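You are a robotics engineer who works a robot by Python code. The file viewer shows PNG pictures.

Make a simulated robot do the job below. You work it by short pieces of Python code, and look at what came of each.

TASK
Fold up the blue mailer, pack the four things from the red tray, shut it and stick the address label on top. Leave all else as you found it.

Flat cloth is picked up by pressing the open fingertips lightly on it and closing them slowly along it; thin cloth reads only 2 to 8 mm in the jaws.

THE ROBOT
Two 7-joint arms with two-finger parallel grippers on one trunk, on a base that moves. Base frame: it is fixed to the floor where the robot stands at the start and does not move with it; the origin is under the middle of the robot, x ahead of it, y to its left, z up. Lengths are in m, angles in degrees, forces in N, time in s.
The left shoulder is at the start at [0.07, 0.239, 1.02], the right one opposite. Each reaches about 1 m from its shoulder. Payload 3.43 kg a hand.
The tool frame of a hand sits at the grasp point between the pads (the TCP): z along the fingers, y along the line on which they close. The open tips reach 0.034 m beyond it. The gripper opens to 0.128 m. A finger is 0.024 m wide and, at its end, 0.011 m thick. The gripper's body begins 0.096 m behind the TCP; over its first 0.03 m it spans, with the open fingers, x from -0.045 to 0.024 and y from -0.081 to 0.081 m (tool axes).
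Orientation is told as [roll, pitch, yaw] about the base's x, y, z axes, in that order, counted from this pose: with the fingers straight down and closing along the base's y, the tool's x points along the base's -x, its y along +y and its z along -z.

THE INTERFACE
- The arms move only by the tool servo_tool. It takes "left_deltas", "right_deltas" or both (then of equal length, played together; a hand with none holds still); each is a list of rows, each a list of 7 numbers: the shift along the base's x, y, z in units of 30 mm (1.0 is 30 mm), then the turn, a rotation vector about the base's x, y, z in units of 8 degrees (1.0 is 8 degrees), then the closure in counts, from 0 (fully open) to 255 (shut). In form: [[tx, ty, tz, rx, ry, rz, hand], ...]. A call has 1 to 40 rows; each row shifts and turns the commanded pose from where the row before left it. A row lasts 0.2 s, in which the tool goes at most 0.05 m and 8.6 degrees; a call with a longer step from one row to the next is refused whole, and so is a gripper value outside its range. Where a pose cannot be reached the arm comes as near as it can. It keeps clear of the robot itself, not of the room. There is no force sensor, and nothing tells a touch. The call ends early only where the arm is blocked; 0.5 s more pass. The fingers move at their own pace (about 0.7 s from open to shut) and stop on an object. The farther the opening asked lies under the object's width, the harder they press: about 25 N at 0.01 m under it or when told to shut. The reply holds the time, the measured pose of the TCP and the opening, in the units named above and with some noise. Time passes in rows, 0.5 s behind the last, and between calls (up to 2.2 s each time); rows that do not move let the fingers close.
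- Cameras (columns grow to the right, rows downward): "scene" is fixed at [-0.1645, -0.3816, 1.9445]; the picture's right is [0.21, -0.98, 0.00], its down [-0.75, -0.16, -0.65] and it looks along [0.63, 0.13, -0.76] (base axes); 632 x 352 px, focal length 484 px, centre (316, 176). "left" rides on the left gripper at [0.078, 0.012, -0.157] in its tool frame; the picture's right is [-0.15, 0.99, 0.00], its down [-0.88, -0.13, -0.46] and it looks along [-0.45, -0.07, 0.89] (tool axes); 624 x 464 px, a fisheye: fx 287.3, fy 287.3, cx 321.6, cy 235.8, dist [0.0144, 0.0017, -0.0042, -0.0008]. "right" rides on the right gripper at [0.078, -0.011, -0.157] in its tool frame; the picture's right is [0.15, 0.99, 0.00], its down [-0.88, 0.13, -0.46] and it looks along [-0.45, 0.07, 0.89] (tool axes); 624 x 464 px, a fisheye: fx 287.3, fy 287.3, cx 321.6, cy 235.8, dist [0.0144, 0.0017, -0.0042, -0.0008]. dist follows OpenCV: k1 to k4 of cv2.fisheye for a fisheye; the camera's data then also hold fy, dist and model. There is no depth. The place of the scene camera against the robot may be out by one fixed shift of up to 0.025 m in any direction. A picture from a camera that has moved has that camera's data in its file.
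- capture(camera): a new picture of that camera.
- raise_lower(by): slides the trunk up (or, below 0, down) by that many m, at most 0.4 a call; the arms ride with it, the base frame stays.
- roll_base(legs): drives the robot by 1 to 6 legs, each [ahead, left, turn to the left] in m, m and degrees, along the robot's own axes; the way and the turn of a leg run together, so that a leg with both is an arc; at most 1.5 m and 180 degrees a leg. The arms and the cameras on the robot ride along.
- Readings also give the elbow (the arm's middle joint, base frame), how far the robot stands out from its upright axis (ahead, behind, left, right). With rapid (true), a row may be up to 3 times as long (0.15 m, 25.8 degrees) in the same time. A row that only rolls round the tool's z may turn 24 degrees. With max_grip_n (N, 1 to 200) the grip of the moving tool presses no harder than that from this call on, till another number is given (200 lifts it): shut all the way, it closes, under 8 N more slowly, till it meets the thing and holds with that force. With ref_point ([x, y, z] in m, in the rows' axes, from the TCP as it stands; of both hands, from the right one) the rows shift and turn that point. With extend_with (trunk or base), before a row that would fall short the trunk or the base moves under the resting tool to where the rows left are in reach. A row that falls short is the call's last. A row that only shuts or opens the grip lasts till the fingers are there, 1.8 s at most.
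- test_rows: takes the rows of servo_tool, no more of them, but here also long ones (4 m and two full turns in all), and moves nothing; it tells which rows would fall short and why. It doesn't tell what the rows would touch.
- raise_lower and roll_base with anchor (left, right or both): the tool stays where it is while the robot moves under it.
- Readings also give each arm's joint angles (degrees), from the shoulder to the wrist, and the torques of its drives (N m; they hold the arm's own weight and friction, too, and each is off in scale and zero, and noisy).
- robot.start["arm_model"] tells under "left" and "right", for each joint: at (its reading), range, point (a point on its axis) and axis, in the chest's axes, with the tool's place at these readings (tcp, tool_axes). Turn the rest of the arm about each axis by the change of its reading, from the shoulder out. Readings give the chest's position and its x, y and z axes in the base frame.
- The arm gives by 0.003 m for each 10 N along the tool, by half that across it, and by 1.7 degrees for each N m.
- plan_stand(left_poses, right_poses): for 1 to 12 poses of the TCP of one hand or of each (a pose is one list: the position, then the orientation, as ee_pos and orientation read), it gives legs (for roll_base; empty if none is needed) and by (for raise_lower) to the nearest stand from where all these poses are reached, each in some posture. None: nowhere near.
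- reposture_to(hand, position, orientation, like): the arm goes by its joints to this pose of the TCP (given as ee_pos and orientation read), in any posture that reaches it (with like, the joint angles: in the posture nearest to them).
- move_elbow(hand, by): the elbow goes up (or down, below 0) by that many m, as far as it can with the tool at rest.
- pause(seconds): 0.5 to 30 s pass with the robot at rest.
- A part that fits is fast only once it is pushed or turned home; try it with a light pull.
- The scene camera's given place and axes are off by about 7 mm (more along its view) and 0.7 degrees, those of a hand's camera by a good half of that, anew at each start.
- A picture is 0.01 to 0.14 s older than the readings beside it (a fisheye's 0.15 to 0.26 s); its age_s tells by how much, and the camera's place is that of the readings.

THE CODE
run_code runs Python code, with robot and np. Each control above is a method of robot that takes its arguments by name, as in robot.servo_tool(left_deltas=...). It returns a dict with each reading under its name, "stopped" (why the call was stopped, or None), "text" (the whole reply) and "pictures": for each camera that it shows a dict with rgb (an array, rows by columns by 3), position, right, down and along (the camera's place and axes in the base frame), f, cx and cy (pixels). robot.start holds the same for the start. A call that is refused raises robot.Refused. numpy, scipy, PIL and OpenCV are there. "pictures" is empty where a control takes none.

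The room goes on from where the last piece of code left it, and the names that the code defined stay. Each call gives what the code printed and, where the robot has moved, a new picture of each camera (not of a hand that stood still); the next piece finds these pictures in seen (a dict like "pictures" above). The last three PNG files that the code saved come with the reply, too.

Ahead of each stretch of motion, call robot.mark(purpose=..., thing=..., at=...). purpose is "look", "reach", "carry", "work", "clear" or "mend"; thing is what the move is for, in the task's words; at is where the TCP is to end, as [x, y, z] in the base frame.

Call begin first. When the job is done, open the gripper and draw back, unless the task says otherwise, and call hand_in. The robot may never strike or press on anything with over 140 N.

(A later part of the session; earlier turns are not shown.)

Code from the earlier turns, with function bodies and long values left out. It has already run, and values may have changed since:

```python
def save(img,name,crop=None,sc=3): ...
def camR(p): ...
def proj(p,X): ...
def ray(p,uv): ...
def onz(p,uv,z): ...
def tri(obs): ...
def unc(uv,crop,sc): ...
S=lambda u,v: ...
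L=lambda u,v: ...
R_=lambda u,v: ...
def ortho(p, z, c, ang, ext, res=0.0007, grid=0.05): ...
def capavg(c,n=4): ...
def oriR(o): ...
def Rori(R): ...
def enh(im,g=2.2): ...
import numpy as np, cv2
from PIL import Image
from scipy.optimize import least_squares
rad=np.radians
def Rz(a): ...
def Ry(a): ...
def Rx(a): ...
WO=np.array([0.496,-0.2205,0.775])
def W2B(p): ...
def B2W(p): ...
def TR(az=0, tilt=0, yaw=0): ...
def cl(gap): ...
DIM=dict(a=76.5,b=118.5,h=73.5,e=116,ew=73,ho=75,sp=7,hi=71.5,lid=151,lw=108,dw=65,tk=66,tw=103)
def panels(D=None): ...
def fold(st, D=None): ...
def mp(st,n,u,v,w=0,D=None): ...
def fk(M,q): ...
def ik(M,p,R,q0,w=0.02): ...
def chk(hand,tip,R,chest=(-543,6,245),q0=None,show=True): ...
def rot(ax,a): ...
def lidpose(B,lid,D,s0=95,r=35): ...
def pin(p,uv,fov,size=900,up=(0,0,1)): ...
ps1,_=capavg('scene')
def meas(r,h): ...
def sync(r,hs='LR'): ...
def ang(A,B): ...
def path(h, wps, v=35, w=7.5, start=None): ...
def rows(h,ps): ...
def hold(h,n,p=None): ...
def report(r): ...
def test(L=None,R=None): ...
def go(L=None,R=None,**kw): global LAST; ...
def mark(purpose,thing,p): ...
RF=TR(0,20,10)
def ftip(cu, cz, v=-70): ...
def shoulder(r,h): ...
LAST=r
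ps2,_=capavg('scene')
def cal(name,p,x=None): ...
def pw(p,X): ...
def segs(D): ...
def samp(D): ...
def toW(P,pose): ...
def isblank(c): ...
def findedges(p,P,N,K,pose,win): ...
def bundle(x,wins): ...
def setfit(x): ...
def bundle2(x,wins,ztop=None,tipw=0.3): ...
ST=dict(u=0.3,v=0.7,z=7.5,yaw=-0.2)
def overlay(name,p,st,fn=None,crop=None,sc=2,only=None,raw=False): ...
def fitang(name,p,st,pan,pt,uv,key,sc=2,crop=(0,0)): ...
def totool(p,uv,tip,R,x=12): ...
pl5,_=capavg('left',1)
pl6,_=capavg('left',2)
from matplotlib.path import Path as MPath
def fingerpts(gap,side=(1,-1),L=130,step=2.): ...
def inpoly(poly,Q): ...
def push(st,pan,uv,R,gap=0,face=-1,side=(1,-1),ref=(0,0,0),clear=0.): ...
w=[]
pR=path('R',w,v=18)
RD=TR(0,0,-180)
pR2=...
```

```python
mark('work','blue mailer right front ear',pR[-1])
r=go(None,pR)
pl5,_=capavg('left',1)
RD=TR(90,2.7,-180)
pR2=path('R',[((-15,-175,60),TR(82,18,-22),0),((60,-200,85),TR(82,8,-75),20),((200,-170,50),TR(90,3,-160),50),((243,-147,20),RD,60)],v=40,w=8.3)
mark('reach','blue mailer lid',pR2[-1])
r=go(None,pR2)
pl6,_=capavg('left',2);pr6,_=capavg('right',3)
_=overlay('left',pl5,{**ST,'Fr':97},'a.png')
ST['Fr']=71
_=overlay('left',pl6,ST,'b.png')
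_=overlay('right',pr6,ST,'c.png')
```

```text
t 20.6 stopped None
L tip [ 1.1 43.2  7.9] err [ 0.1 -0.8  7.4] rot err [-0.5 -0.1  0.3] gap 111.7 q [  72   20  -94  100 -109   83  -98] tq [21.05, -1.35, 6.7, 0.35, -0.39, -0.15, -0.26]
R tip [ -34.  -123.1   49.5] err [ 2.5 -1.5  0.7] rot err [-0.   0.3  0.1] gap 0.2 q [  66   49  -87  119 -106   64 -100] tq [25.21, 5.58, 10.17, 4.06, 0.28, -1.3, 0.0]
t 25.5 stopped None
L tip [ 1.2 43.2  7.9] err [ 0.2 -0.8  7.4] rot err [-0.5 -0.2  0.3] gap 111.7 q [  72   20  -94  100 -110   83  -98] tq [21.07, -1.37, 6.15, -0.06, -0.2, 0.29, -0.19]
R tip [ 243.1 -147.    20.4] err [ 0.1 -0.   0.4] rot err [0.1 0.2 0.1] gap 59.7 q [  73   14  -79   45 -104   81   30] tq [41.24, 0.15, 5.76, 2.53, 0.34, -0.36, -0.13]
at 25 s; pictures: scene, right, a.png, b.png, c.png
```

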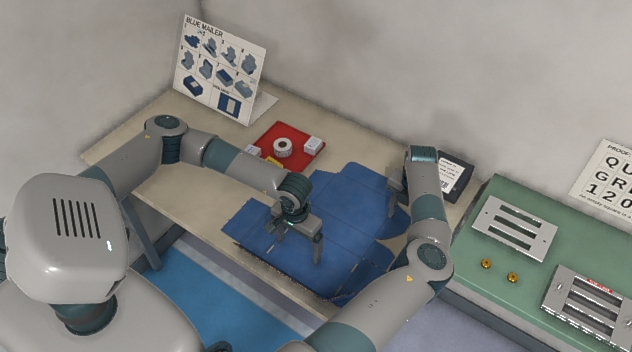

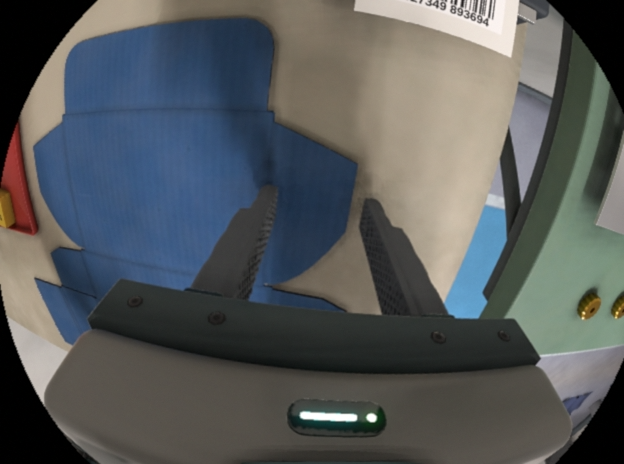

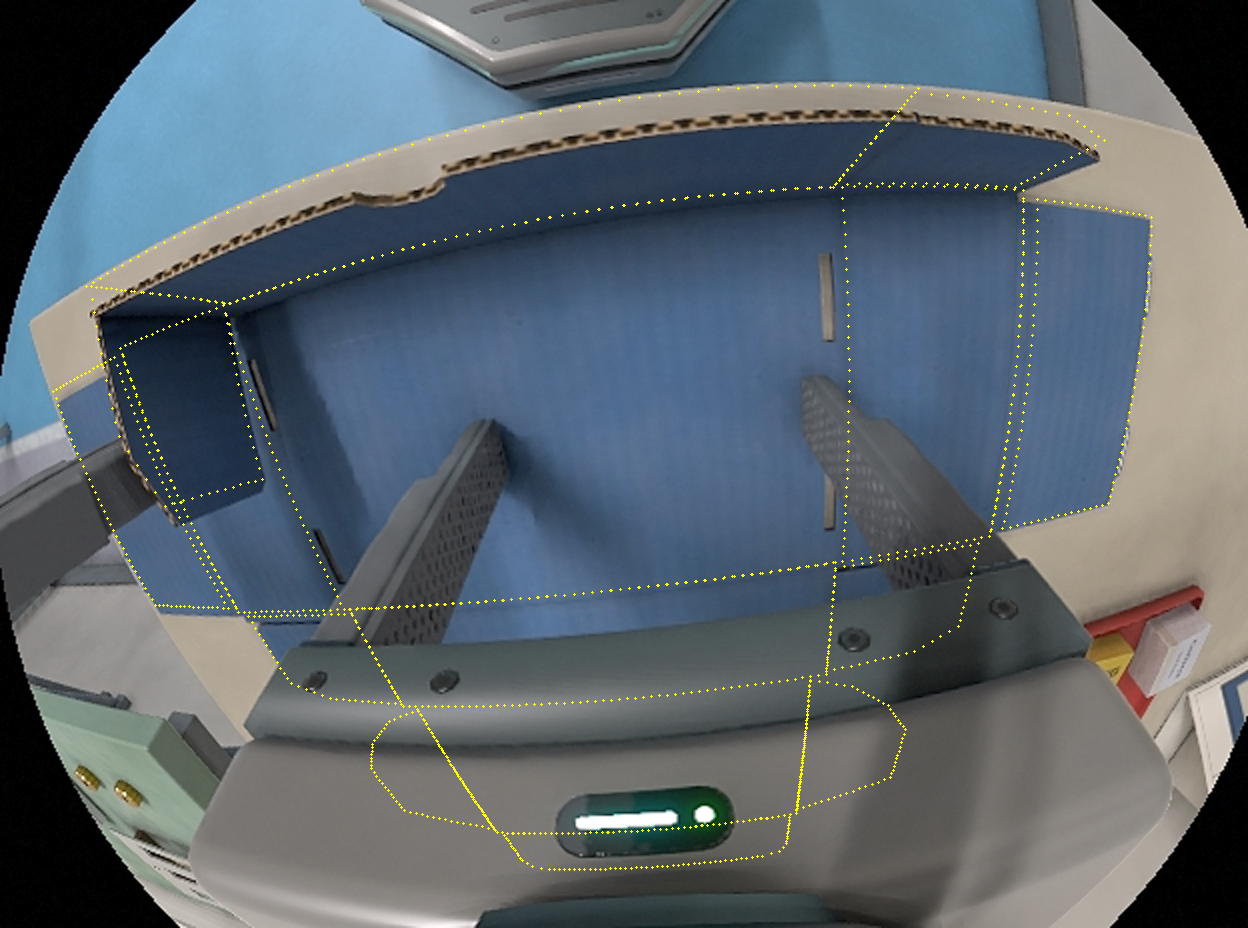

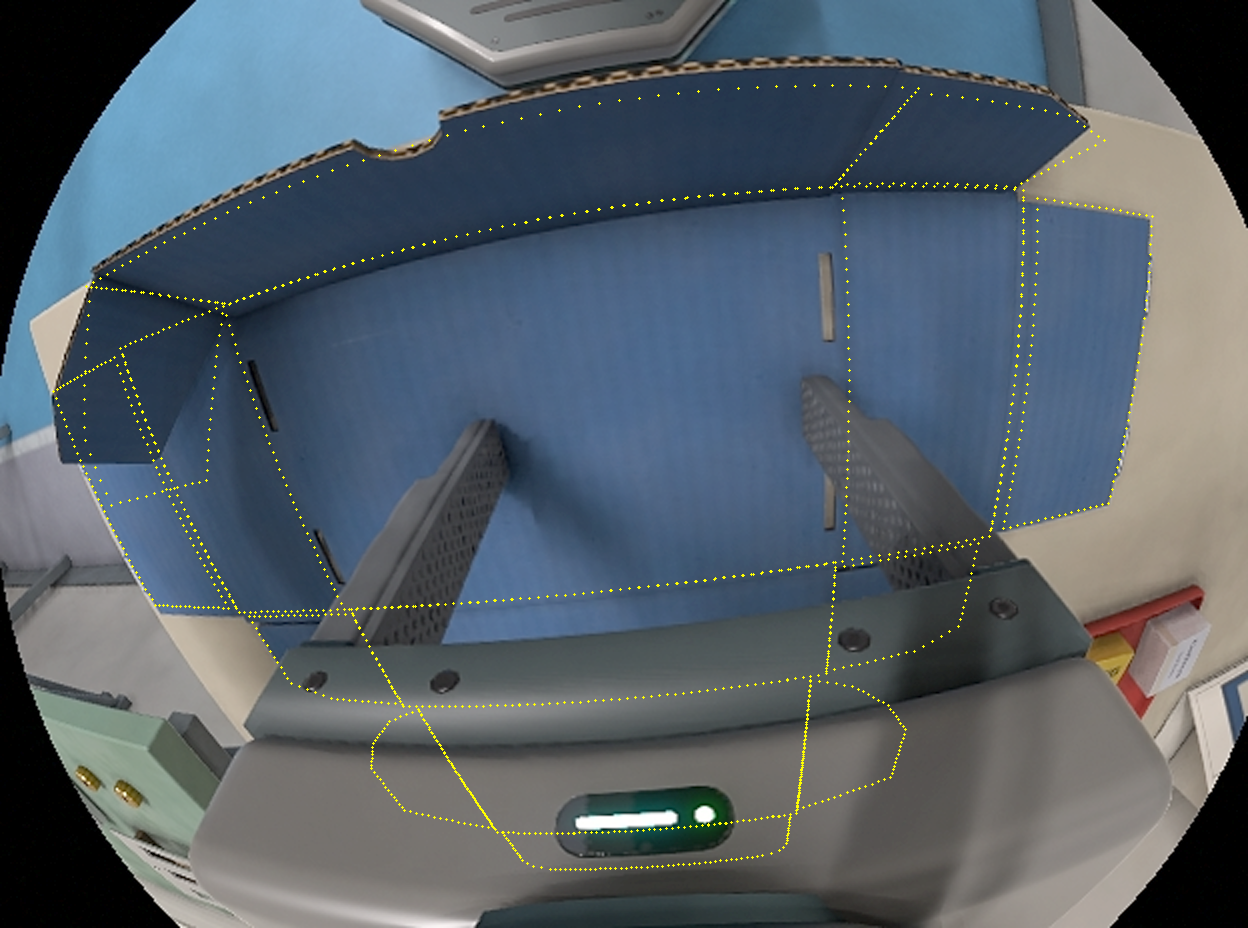

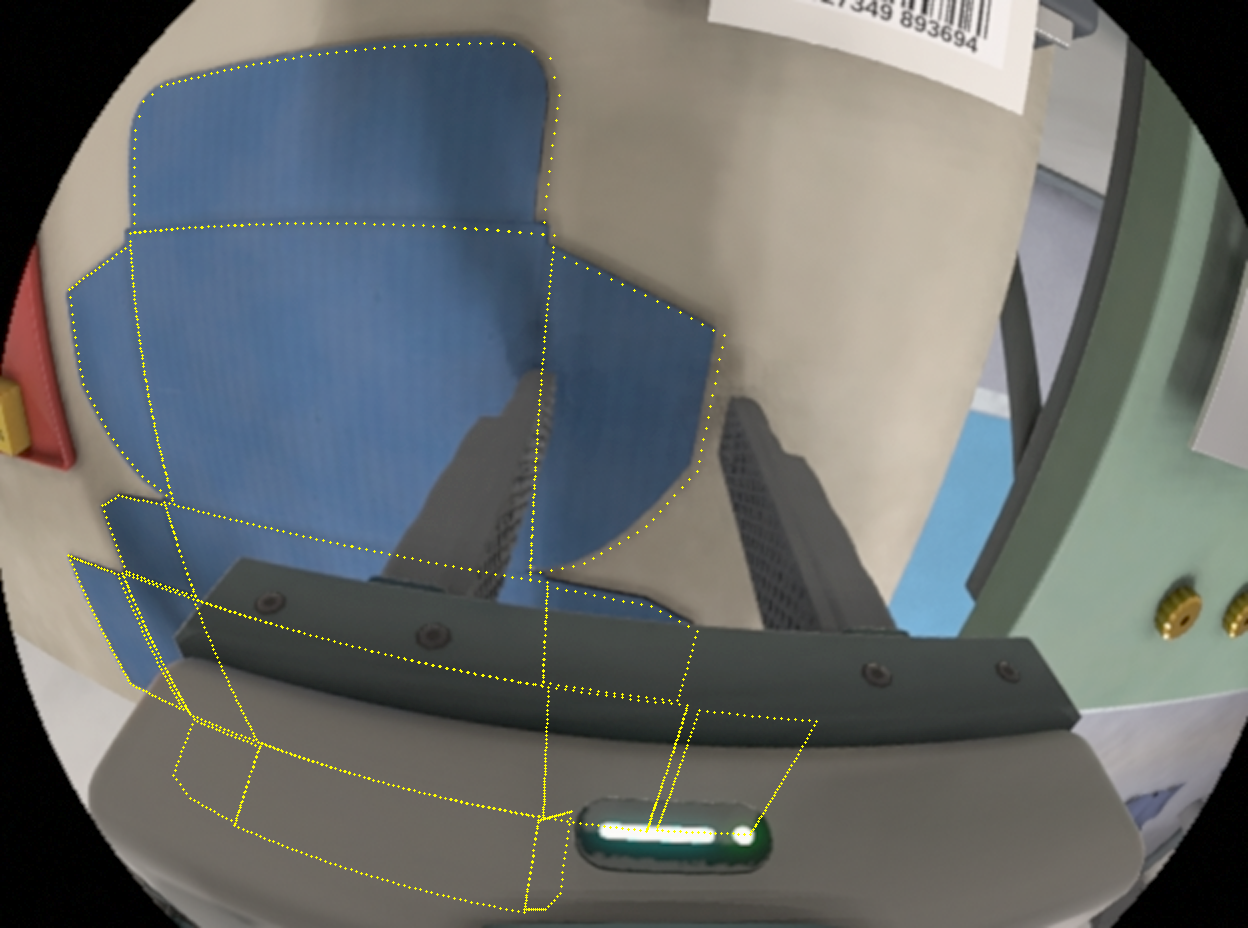

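```python
print(fitang('left',pl6,ST,'F',(-149.1,11),(440,113),'F'), fitang('left',pl5,ST,'F',(-149.1,11),(444,169),'F'))
print(fitang('left',pl6,{**ST,'F':66.5},'Fr',(-79.4,-187.2),(158,461),['Fr']),fitang('left',pl6,{**ST,'F':66.5},'Fr',(-132,-187.2),(62,461),['Fr']))
print(fitang('left',pl5,{**ST,'F':77,'Fr':95},'Fr',(-79.4,-187.2),(265,487),['Fr']))
q=cal('right',pr6)
for uv in [(714,331),(695,460),(545,224),(69,290)]: print(B2W(onz(q,unc(uv,(0,0),2),W2B((0,0,8.4))[2])))
t_,R_t,g_=meas(LAST,'R')
print((pw(q,t_+np.array([[sx*11.3,sy*g_/2,0] for sy in(-1,1) for sx in (1,-1)])@R_t.T)+.5)*2-.5)
```

```text
(array([66.1]), array([ 0.1, -0. ])) (array([77.3]), array([-0.1,  0. ]))
(array([50.4]), array([ 1.9, -1.8])) (array([48.]), array([-0.1,  0.1]))
(array([92.4]), array([-1. , -4.4]))
[ 272.307  -167.2028    8.4   ]
[ 220.8182 -169.2868    8.4   ]
[ 302.1512 -103.5808    8.4   ]
[272.1344 169.1948   8.4   ]
[[563.5072 369.4483]
 [558.4632 429.1234]
 [733.98   391.3634]
 [721.7774 449.0548]]
at 25 s; pictures: none, as the robot has not moved
```

```python
ST.update(F=66,Fr=49)
def padtip(v,z,tilt,gap=60,u=243):
    R=TR(90,tilt,-180); return (np.array([u,v,z])-R@[0,gap/2,0],R,gap)
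pR=path('R',[padtip(-173.5,9,2.4)+(1.5,),padtip(-173,5.2,2.4)+(1.5,)])
mark('reach','blue mailer lid',pR[-1])
r=go(None,pR)
t_,R_t,g_=meas(r,'R');print('pad edge',t_+R_t@[0,g_/2,0])
pr7,_=capavg('right',2)
_=overlay('right',pr7,ST,'a.png',(260,130,420,270),7,raw=True)
```

```text
t 27.3 stopped None
L tip [ 1.2 43.2  7.9] err [ 0.2 -0.8  7.4] rot err [-0.5 -0.2  0.3] gap 111.7 q [  72   20  -94  100 -110   83  -98] tq [20.99, -0.32, 6.18, 0.18, -0.32, 0.22, -0.26]
R tip [ 242.  -142.1    8.1] err [-1.   1.   1.7] rot err [ 0.  -0.1  0.1] gap 59.7 q [  72   13  -80   44 -105   80   30] tq [40.66, 1.28, 6.47, 2.81, 0.3, -0.12, -0.03]
pad edge [ 242.1005 -171.8837    6.8799]
at 27 s; pictures: scene, right, a.png
```

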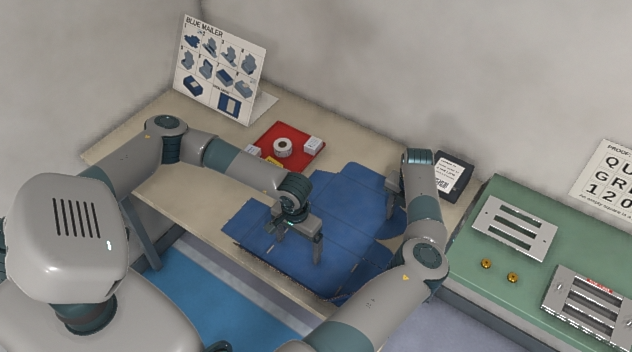

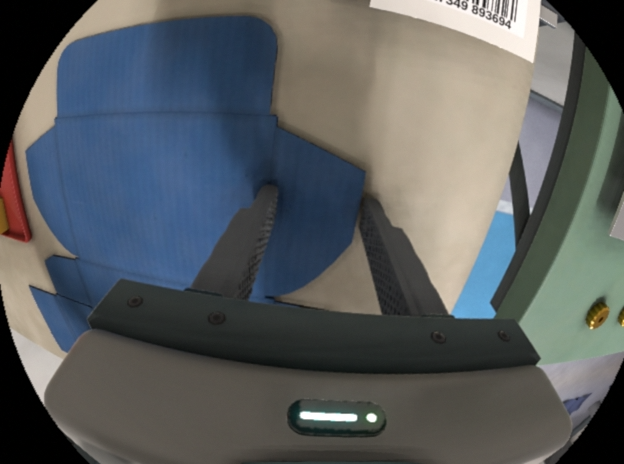

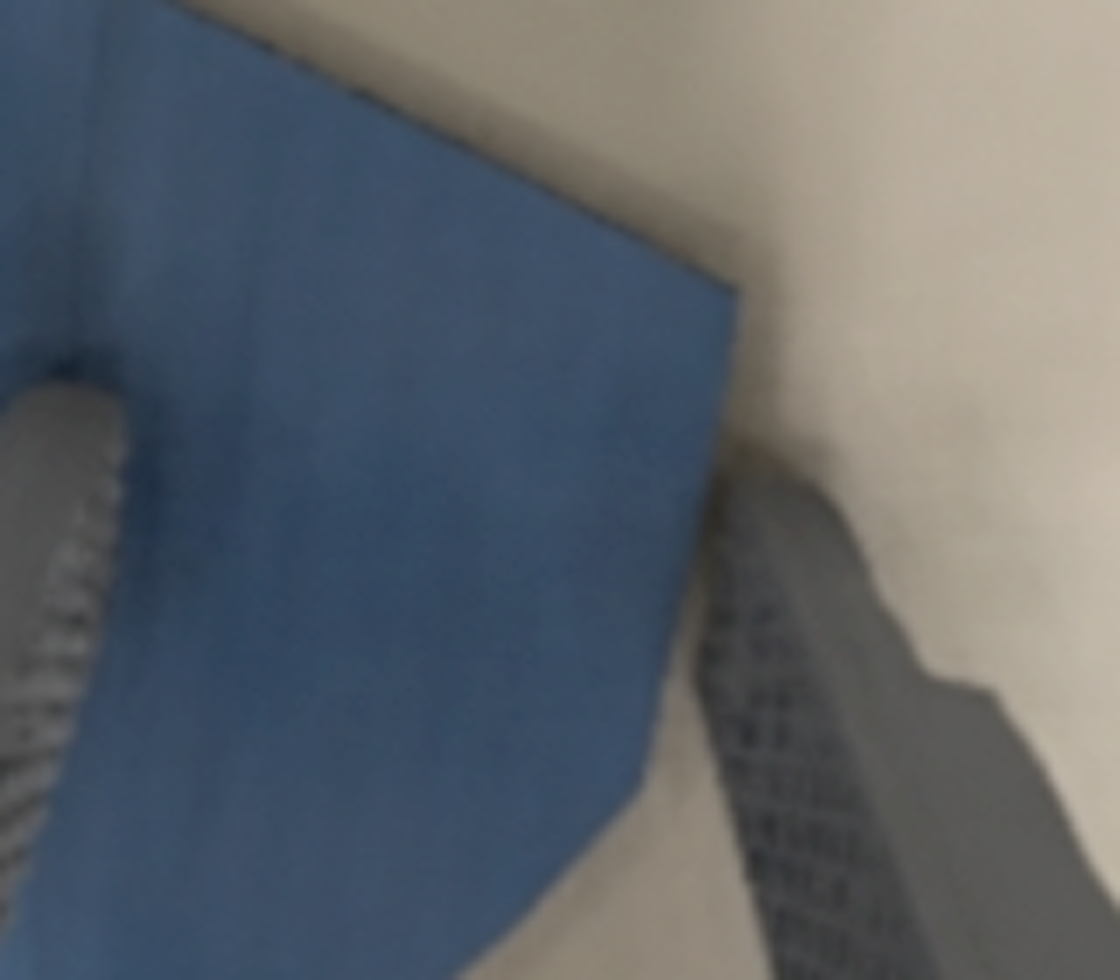

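```python
pR=path('R',[padtip(-172.5,3.6,2.4)+(1,),padtip(-166.5,4.2,2.4)+(2,)])
mark('work','blue mailer lid',pR[-1])
r=go(None,pR)
t_,R_t,g_=meas(r,'R');print('pad edge',t_+R_t@[0,g_/2,0])
pr7,_=capavg('right',2)
_=overlay('right',pr7,ST,'a.png',(260,130,420,270),7,raw=True)
```

```text
t 28.2 stopped None
L tip [ 1.1 43.3  7.9] err [ 0.1 -0.7  7.4] rot err [-0.5 -0.1  0.3] gap 111.7 q [  72   20  -94  100 -110   83  -98] tq [20.96, -1.05, 6.62, 0.14, -0.36, -0.03, -0.2]
R tip [ 243.1 -138.3    6.2] err [ 0.1 -1.7  0.8] rot err [-0.2 -0.1  0.2] gap 60.4 q [  72   12  -80   43 -105   80   30] tq [41.94, -3.32, 6.51, 3.87, 1.1, -0.67, -0.1]
pad edge [ 243.182  -168.428     5.0658]
at 28 s; pictures: scene, right, a.png
```

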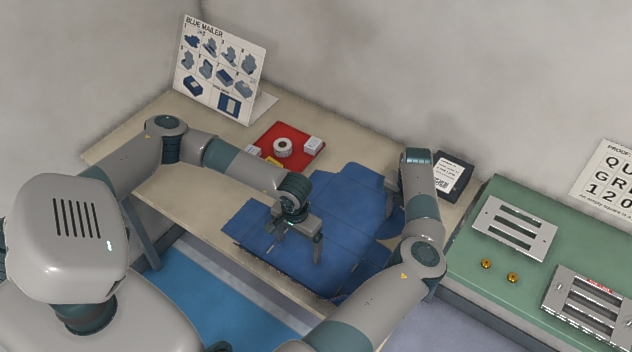

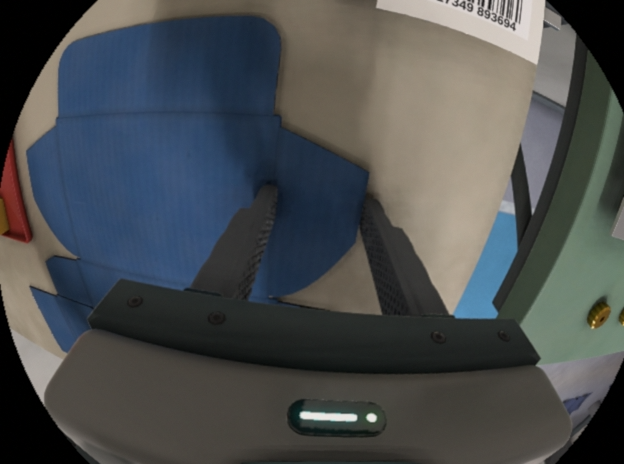

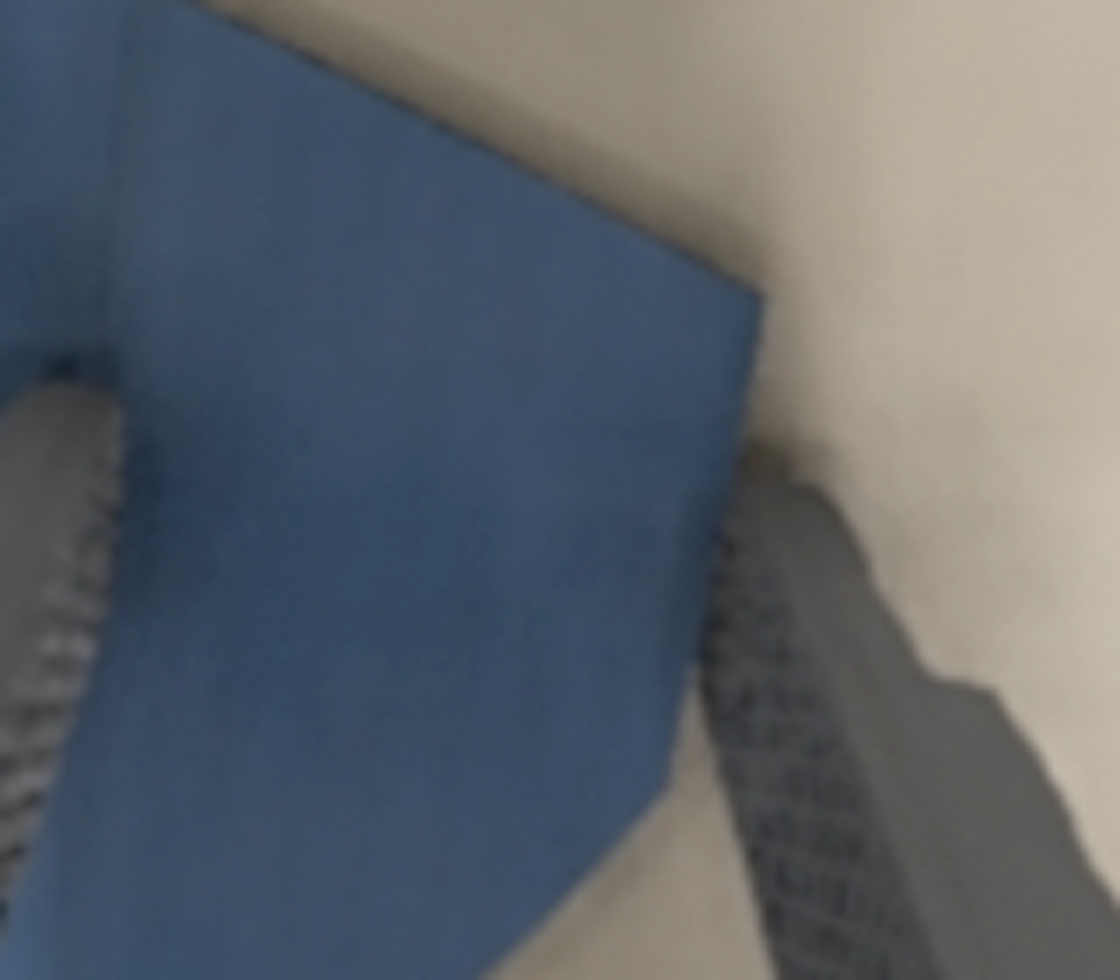

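```python
w=[padtip(-104.7-61.8*np.cos(rad(a)),4.6+61.8*np.sin(rad(a)),2.4+tl)+(n,) for a,tl,n in [(4,0,1),(12,1,1),(22,3,1),(33,7,1),(44,12,1),(55,17,1)]]
pR=path('R',w)
mark('work','blue mailer lid',pR[-1])
r=go(None,pR)
t_,R_t,g_=meas(r,'R');print('pad edge',t_+R_t@[0,g_/2,0])
pr7,_=capavg('right',2);pl7,_=capavg('left',2)
_=overlay('right',pr7,{**ST,'Dr':55},'a.png',(150,80,450,320),4)
_=overlay('left',pl7,ST,'b.png')
```

```text
t 30.0 stopped None
L tip [ 1.  43.7  7.9] err [ 0.  -0.3  7.4] rot err [-0.5 -0.1  0.4] gap 111.7 q [  72   20  -94  100 -110   83  -98] tq [21.28, -1.68, 6.48, 0.17, -0.36, 0.08, -0.28]
R tip [ 242.2 -110.5   66.3] err [-0.8  1.4  1.1] rot err [ 0.2 -0.1  0.1] gap 59.8 q [ 72  19 -71  50 -94  79  27] tq [39.7, 2.36, 7.3, 3.67, 0.64, -0.51, 0.0]
pad edge [ 242.2508 -138.6193   56.2401]
at 30 s; pictures: scene, right, a.png, b.png
```

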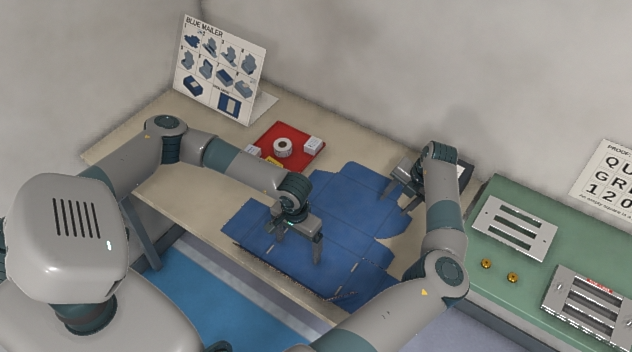

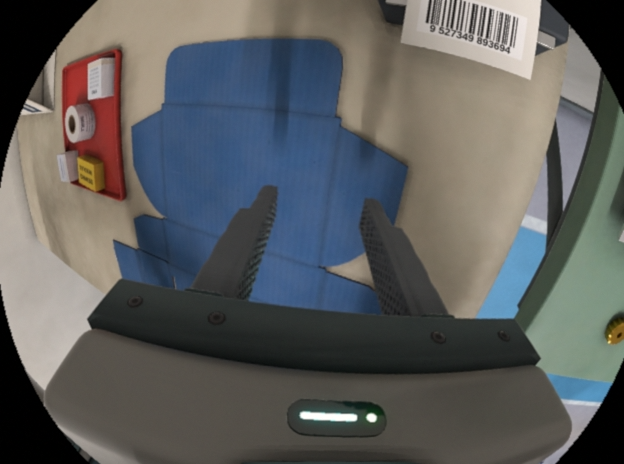

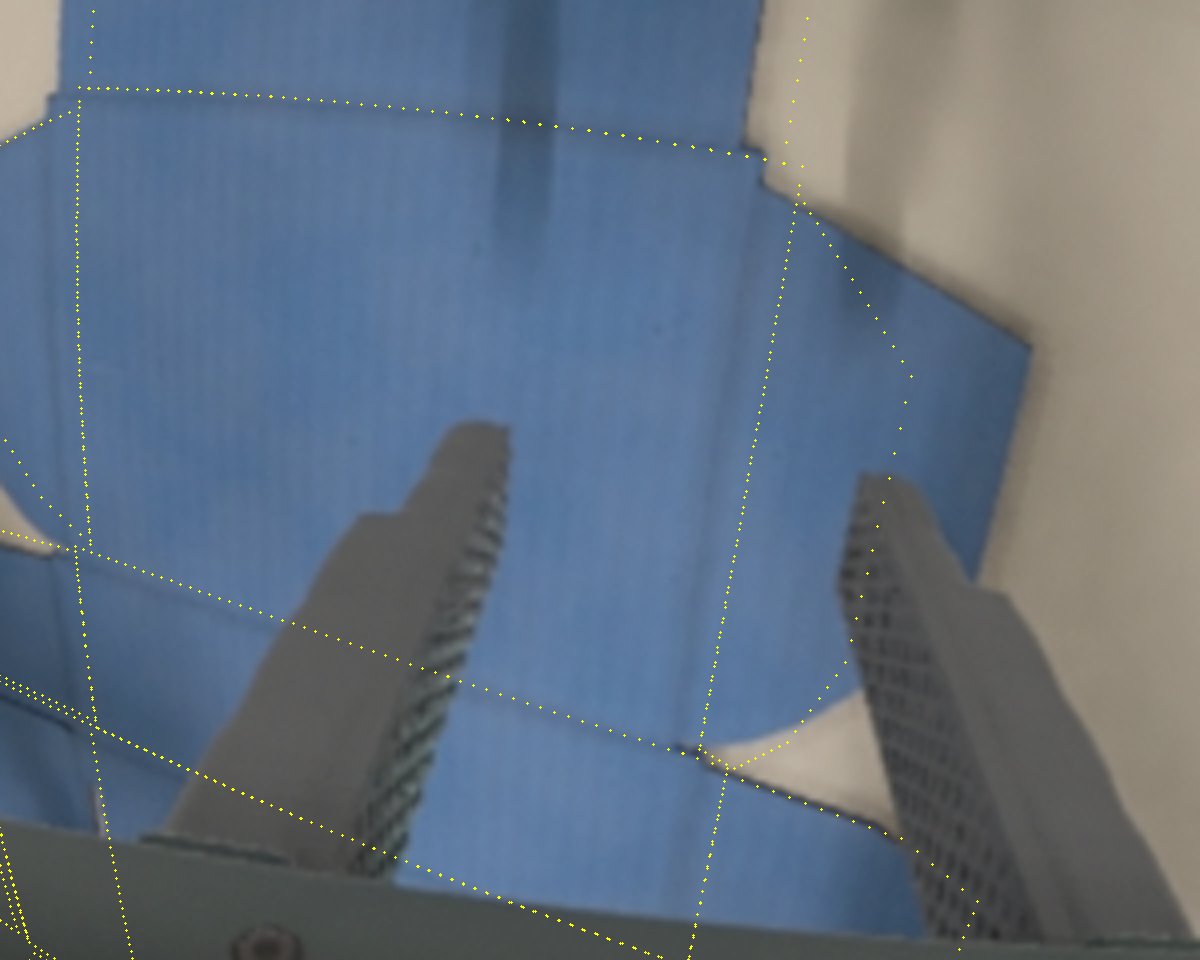

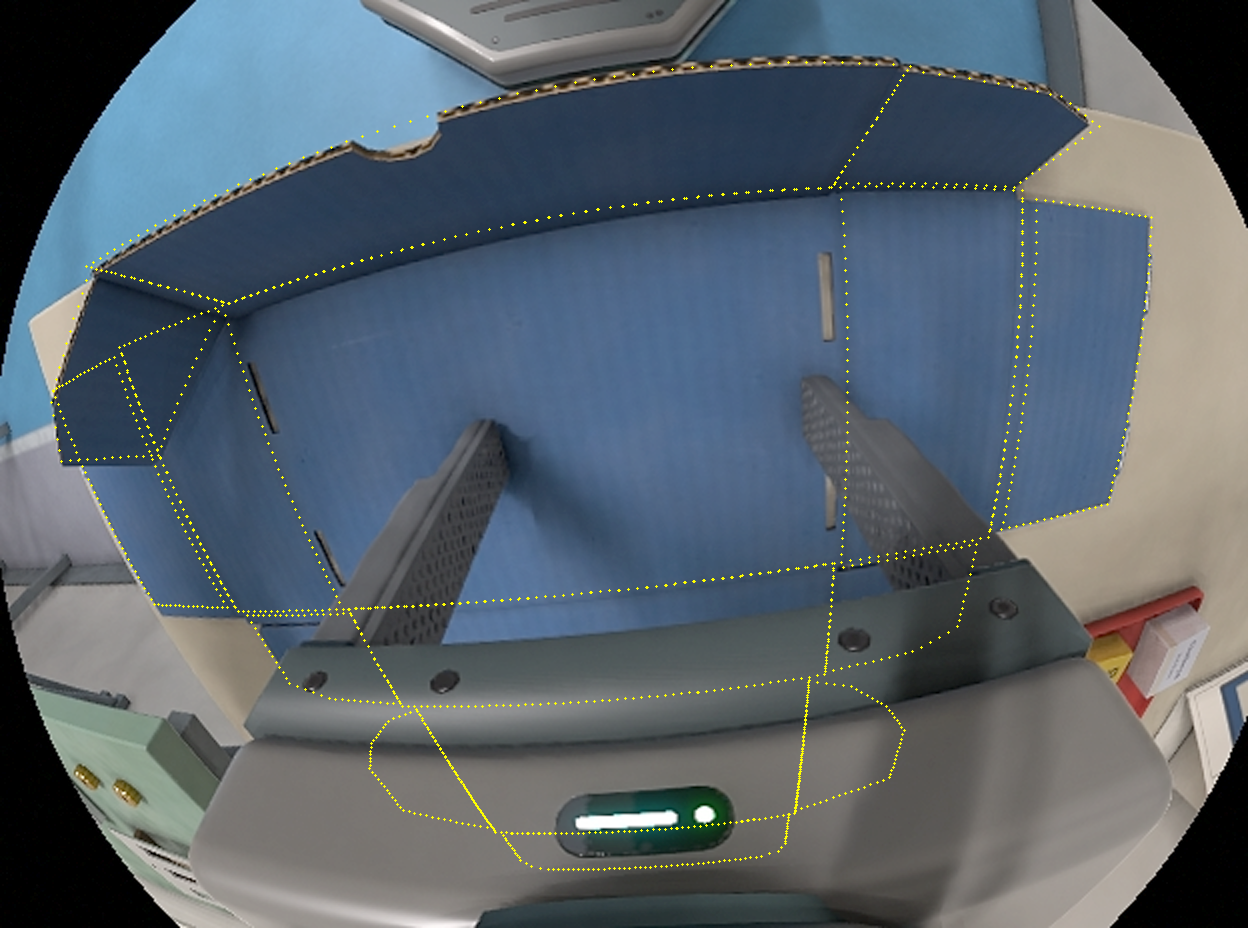

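```python
def fitst(obs,st,free,prior=None):
    # obs: (camera name, picture, panel, (u,v[,w]), pixel)
    cs={id(o[1]):cal(o[0],o[1]) for o in obs}
    def f(a):
        s_={**st,**dict(zip(free,a))};T=fold(s_)[1]
        r_=[pw(cs[id(p)],T[pan][0]@np.r_[pt,0][:3]+T[pan][1])[0]-uv for nm,p,pan,pt,uv in obs]
        if prior: r_.append([(s_[k]-st.get(k,0))/sg for k,sg in prior.items()])
        return np.concatenate(r_)
    r_=least_squares(f,[st.get(k,0)+.01 for k in free],loss='soft_l1')
    out={**st,**{k:round(float(x),1) for k,x in zip(free,r_.x)}};print({k:out[k] for k in free},np.round(r_.fun,1));return out
c=(150,80)
o=[('right',pr7,'lid',(298.5,-106.8,.9),unc((764,152),c,4)),('right',pr7,'lid',(298.5,106.8,.9),unc((47,95),c,4)),('right',pr7,'lid',(150.5,-106.8,.9),unc((682,748),c,4)),('right',pr7,'lid',(150.5,106.8,.9),unc((56,550),c,4)),('right',pr7,'Dr',(271.5,-171,.9),unc((1031,346),c,4))]
_=fitst(o,{**ST,'Dr':5},['u','v','yaw','z','Dr'])
ps7,_=capavg('scene',3)
_=overlay('scene',ps7,{**ST,'yaw':0.5},'a.png',(300,140,460,300),7,only=['Dr','T'])
```

```text
{'u': 1.1, 'v': 2.4, 'yaw': 0.9, 'z': 12.2, 'Dr': 13.9} [-0.2 -1.2  0.4 -0.6 -1.6  0.4  3.5  1.   0.1  0.3]
at 30 s; pictures: a.png
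```

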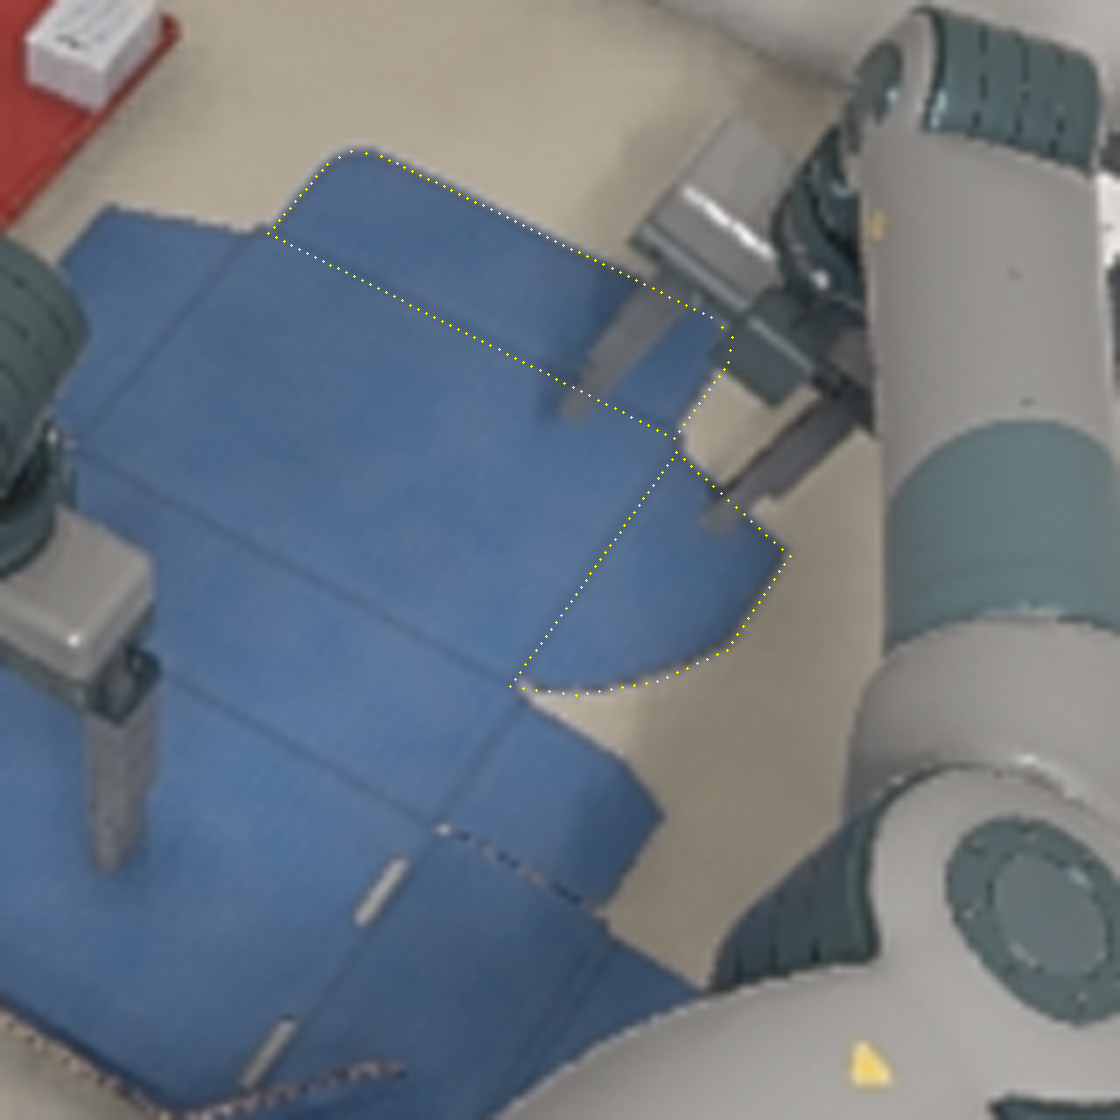

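```python
def orthoW(name,p,z,ext,res=0.3,grid=20):
    return ortho(cal(name,p),W2B((0,0,z))[2],WO[:2],-23.3,np.array(ext)/1000,res/1000,grid/1000)
ext=(120,380,-200,-60)
a=np.hstack([orthoW('scene',ps1,8.4,ext),orthoW('scene',ps7,8.4,ext)]);Image.fromarray(a).save('a.png')
a=np.hstack([orthoW('right',pr6,8.4,ext),orthoW('right',pr7,8.4,ext)]);Image.fromarray(a).save('b.png')
# refit right camera view pr6 (flat lid) for the board height
P,N,K=samp(DIM);m=P[:,0]>150
def fitflat(name,p,m,x0,wins=(8,5,3,2),fixz=False):
    q=cal(name,p);x=np.array(x0,float)
    for win in wins:
        i,uv,nn=findedges(q,P[m],N[m],K[m],x,win)
        f=lambda x:np.r_[np.sum((pw(q,toW(P[m],x)[i])-uv)*nn,1),(x[2]-x0[2])*(10 if fixz else 0)]
        x=least_squares(f,x,loss='soft_l1',f_scale=.5).x
    print(name,np.round(x,2),len(i),np.median(np.abs(f(x))));return x
fitflat('right',pr6,m,[0,0,8.4,0]);m2=m&(P[:,1]>-110)
fitflat('right',pr7,m2,[0,3,8.4,.5]);fitflat('scene',ps1,m2,[0,0,8.4,0],fixz=True);fitflat('scene',ps7,m2,[0,0,8.4,0],fixz=True)
```

```text
right [2.41 0.96 7.9  0.42] 118 0.2261256489406051
right [-0.9   3.   13.33  0.83] 140 0.3253643859061273
scene [-0.13  1.08  8.4  -0.31] 108 0.04880497063795321
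scene [2.38 0.55 8.4  0.75] 126 0.06248475194965907
at 30 s; pictures: a.png, b.png
```

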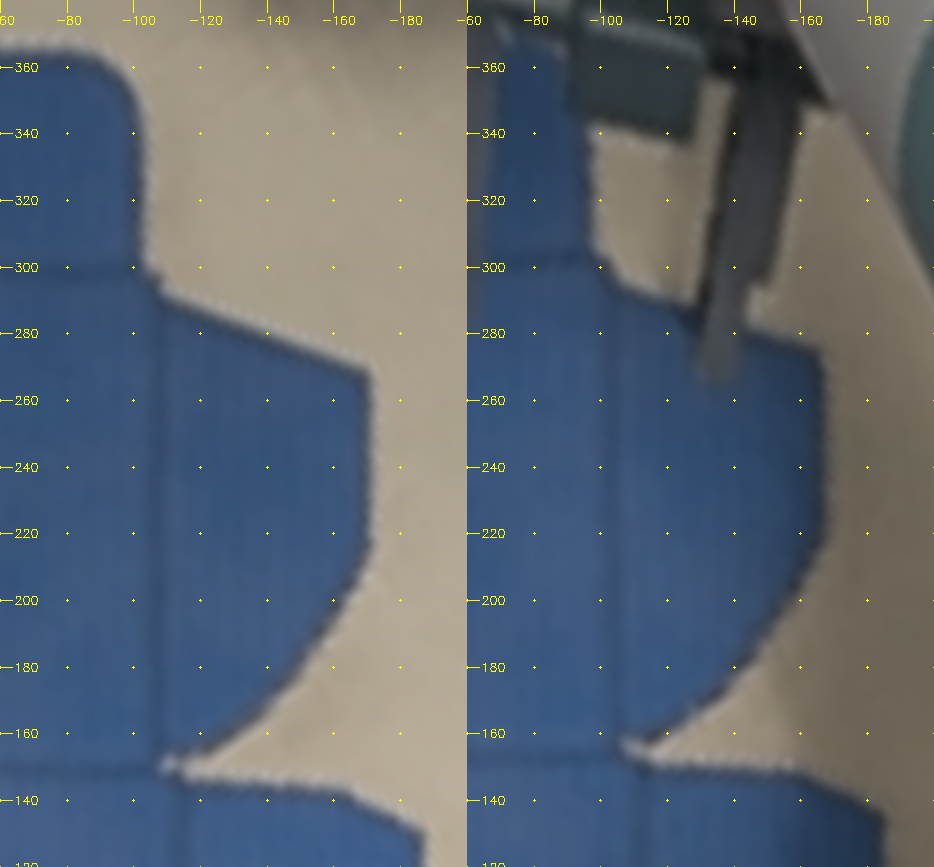

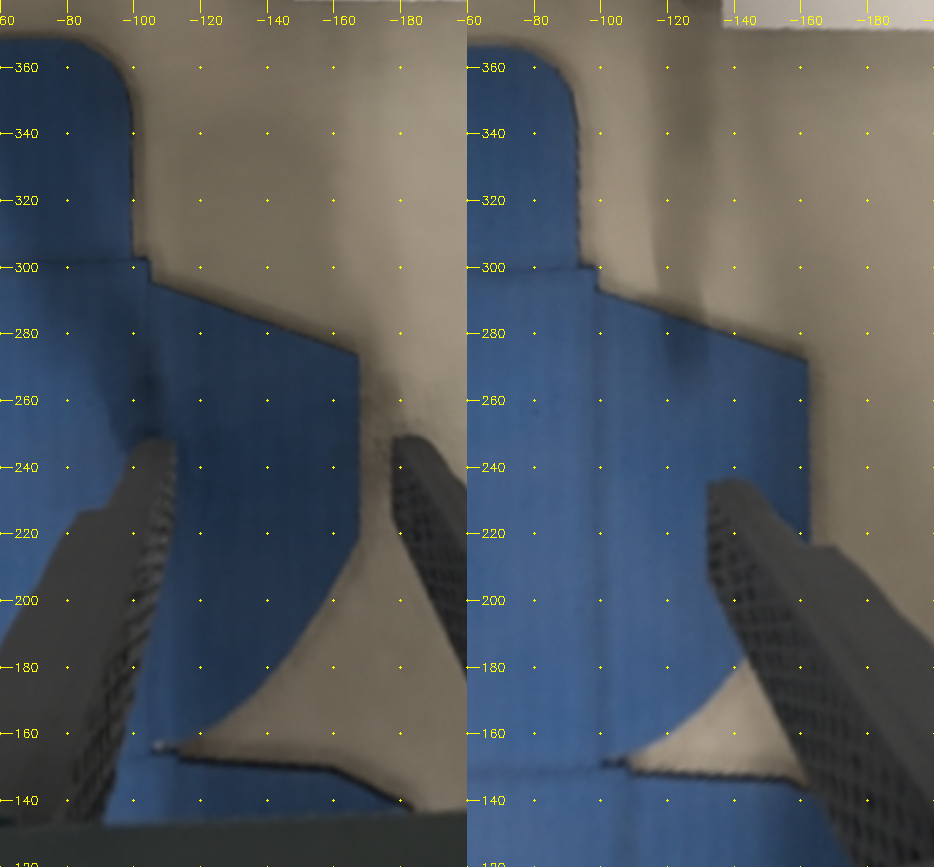

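```python
def whichpanel(P):
    out=[];PP=panels()
    for q in P:
        best=None
        for n,(a_,b_,c_,poly) in PP.items():
            d=cv2.pointPolygonTest(np.array(poly,np.float32).reshape(-1,1,2),(float(q[0]),float(q[1])),True)
            if best is None or d>best[0]: best=(d,n)
        out.append(best[1])
    return np.array(out)
PS,NS_,KS=samp(DIM);PN=whichpanel(PS-NS_*0.5)
def pts3(st,P,PN):
    T=fold(st)[1];X=np.zeros((len(P),3))
    for n in set(PN): m=PN==n;X[m]=np.c_[P[m],np.full(m.sum(),.9)]@T[n][0].T+T[n][1]
    return X
def edgefit(views,st,free,wins=(5,3,2),prior=None):
    global toW
    old=toW;st=dict(st)
    for win in wins:
        ob=[]
        for nm,p,pans in views:
            m=np.isin(PN,pans);q=cal(nm,p)
            toW=lambda P,pose:pts3(st,P,PN[m])
            ob.append((q,m)+findedges(q,PS[m],NS_[m],KS[m],None,win))
        toW=old
        def f(a):
            s_={**st,**dict(zip(free,a))};X=pts3(s_,PS,PN)
            r_=[np.sum((pw(q,X[m][i])-uv)*nn,1) for q,m,i,uv,nn in ob if len(i)]
            if prior: r_.append([(s_[k]-v[0])/v[1] for k,v in prior.items()])
            return np.concatenate(r_)
        r_=least_squares(f,[st.get(k,0)+.01 for k in free],loss='soft_l1',f_scale=.4);st.update({k:round(float(x),2) for k,x in zip(free,r_.x)})
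    print({k:st[k] for k in free},[len(o[2]) for o in ob],np.median(np.abs(r_.fun)));return st
back=['B','Bl','Br','lid','Dl','Dr','T'];mid=['base','Ol','Or','Il','Ir','Sl','Sr']
s0=edgefit([('scene',ps2,back+mid),('left',pl6,mid)],ST,['u','v','yaw','B','lid','T'])
s1=edgefit([('scene',ps7,back+mid),('left',pl7,mid)],{**ST,'yaw':0.3},['u','v','yaw','B','lid','T','Dr'])
s2=edgefit([('scene',ps7,back+mid),('left',pl7,mid),('right',pr7,back)],s1,['u','v','yaw','B','lid','T','Dr'])
s3=edgefit([('right',pr7,back)],s2,['u','v','yaw','B','lid','T','Dr'])
```

```text
{'u': 3.14, 'v': 0.26, 'yaw': 0.23, 'B': -3.97, 'lid': 4.23, 'T': 0.02} [279, 95] 0.21772142494007396
{'u': 3.62, 'v': 0.77, 'yaw': 0.75, 'B': -1.4, 'lid': 1.61, 'T': -0.76, 'Dr': -1.31} [257, 97] 0.15563187461564654
{'u': 3.34, 'v': -0.08, 'yaw': 0.6, 'B': 16.42, 'lid': -23.13, 'T': 6.05, 'Dr': -25.85} [213, 99, 114] 0.31126319463545216
{'u': -0.39, 'v': 3.49, 'yaw': 0.8, 'B': 3.74, 'lid': -3.52, 'T': -3.65, 'Dr': -13.85} [187] 0.2851075577741652
at 30 s; pictures: none, as the robot has not moved
```

```python
pL=path('L',[((1,44,-3.5),None,112,3)])
pR=path('R',[padtip(-168,22,6,u=246),padtip(-171,9,2.2,u=246)+(1,),padtip(-170.5,3.2,2.2,u=246)+(1.5,)],v=28)
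mark('mend','blue mailer lid',pR[-1])
r=go(pL,pR)
t_,R_t,g_=meas(r,'R');print('pad edge',t_+R_t@[0,g_/2,0])
pr8,_=capavg('right',2)
_=overlay('right',pr8,ST,'a.png',(260,130,420,270),7,raw=True)
```

```text
t 31.3 stopped None
L tip [ 1.2 43.6  7.9] err [ 0.2 -0.4 11.4] rot err [-0.5 -0.1  0.4] gap 111.7 q [  71   20  -94  100 -109   83  -98] tq [17.38, -0.78, 4.05, -1.86, -0.99, -0.35, -0.33]
R tip [ 246.1 -140.1    8.1] err [0.1 0.5 3.8] rot err [-0.1  0.  -0.1] gap 59.7 q [  72   11  -80   40 -104   80   29] tq [39.16, -0.49, 5.5, 2.4, 0.28, -0.62, -0.08]
pad edge [ 246.0062 -169.8809    7.029 ]
at 31 s; pictures: scene, right, a.png
```

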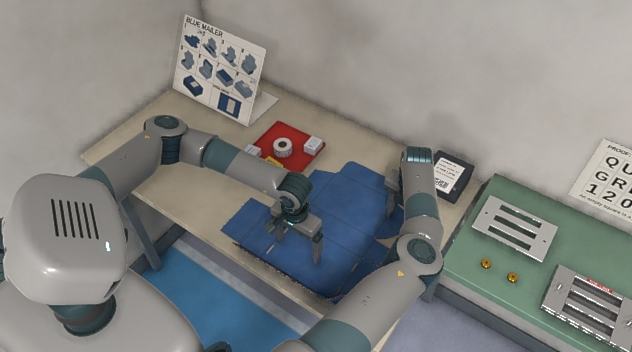

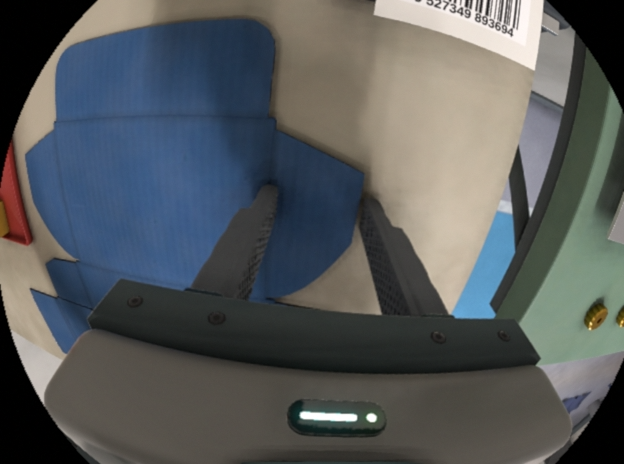

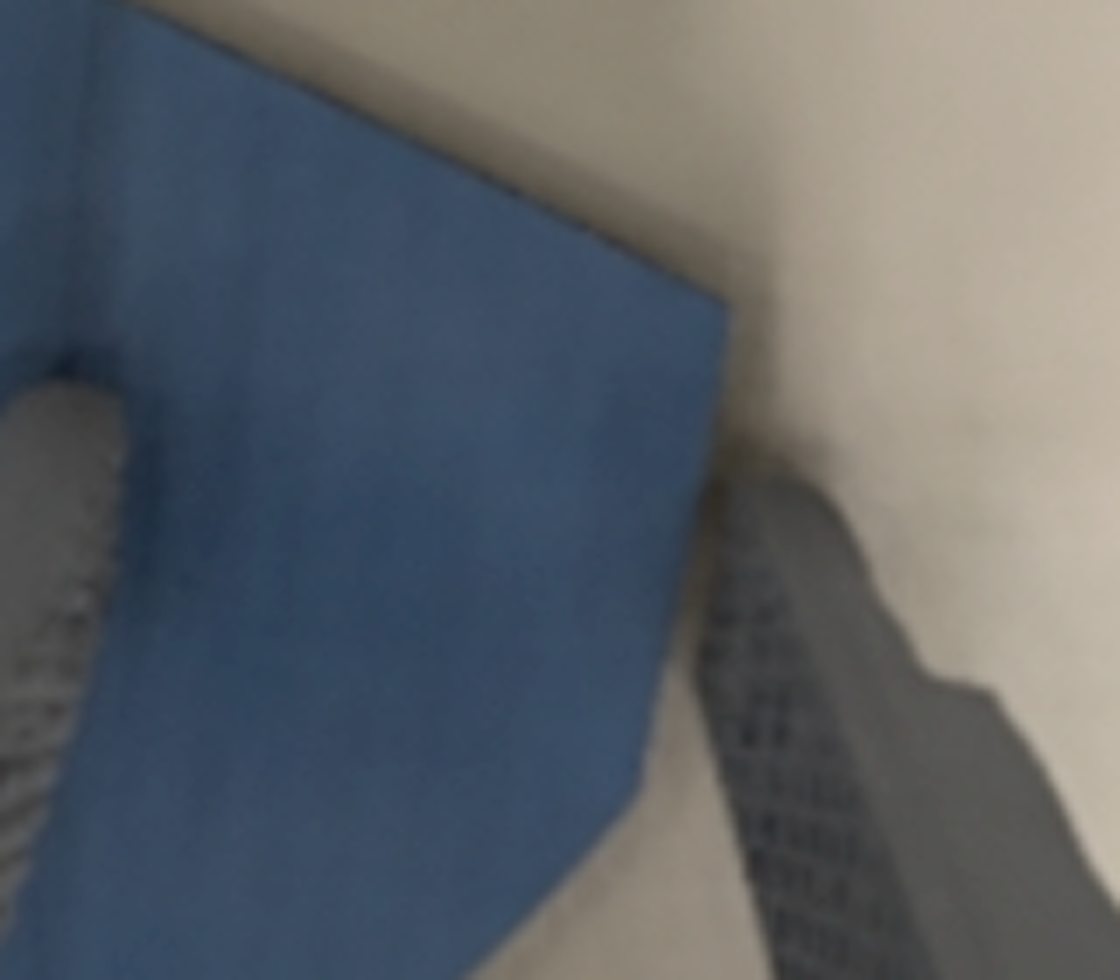

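```python
pR=path('R',[padtip(-170,2.2,2.2,u=246)+(1,),padtip(-164.3,2.8,2.2,u=246)+(1,)]);pR+=hold('R',1,pR[-1])
mark('work','blue mailer lid',pR[-1])
r=go(None,pR)
t_,R_t,g_=meas(r,'R');print('pad edge',t_+R_t@[0,g_/2,0])
pr8,_=capavg('right',2)
_=overlay('right',pr8,ST,'a.png',(260,130,420,270),7,raw=True)
```

```text
t 32.2 stopped None
L tip [ 1.2 43.6  7.8] err [ 0.2 -0.4 11.3] rot err [-0.5 -0.1  0.4] gap 111.7 q [  71   20  -94  100 -109   83  -98] tq [18.07, -1.07, 4.56, -1.29, -1.04, -0.68, -0.31]
R tip [ 245.4 -136.9    6.8] err [-0.6 -2.6  2.9] rot err [-0.2  0.  -0.1] gap 59.8 q [  72   11  -80   40 -104   80   29] tq [36.57, -6.13, 4.93, 4.15, 1.62, -0.92, 0.04]
pad edge [ 245.3832 -166.7761    5.7772]
at 32 s; pictures: scene, a.png
```

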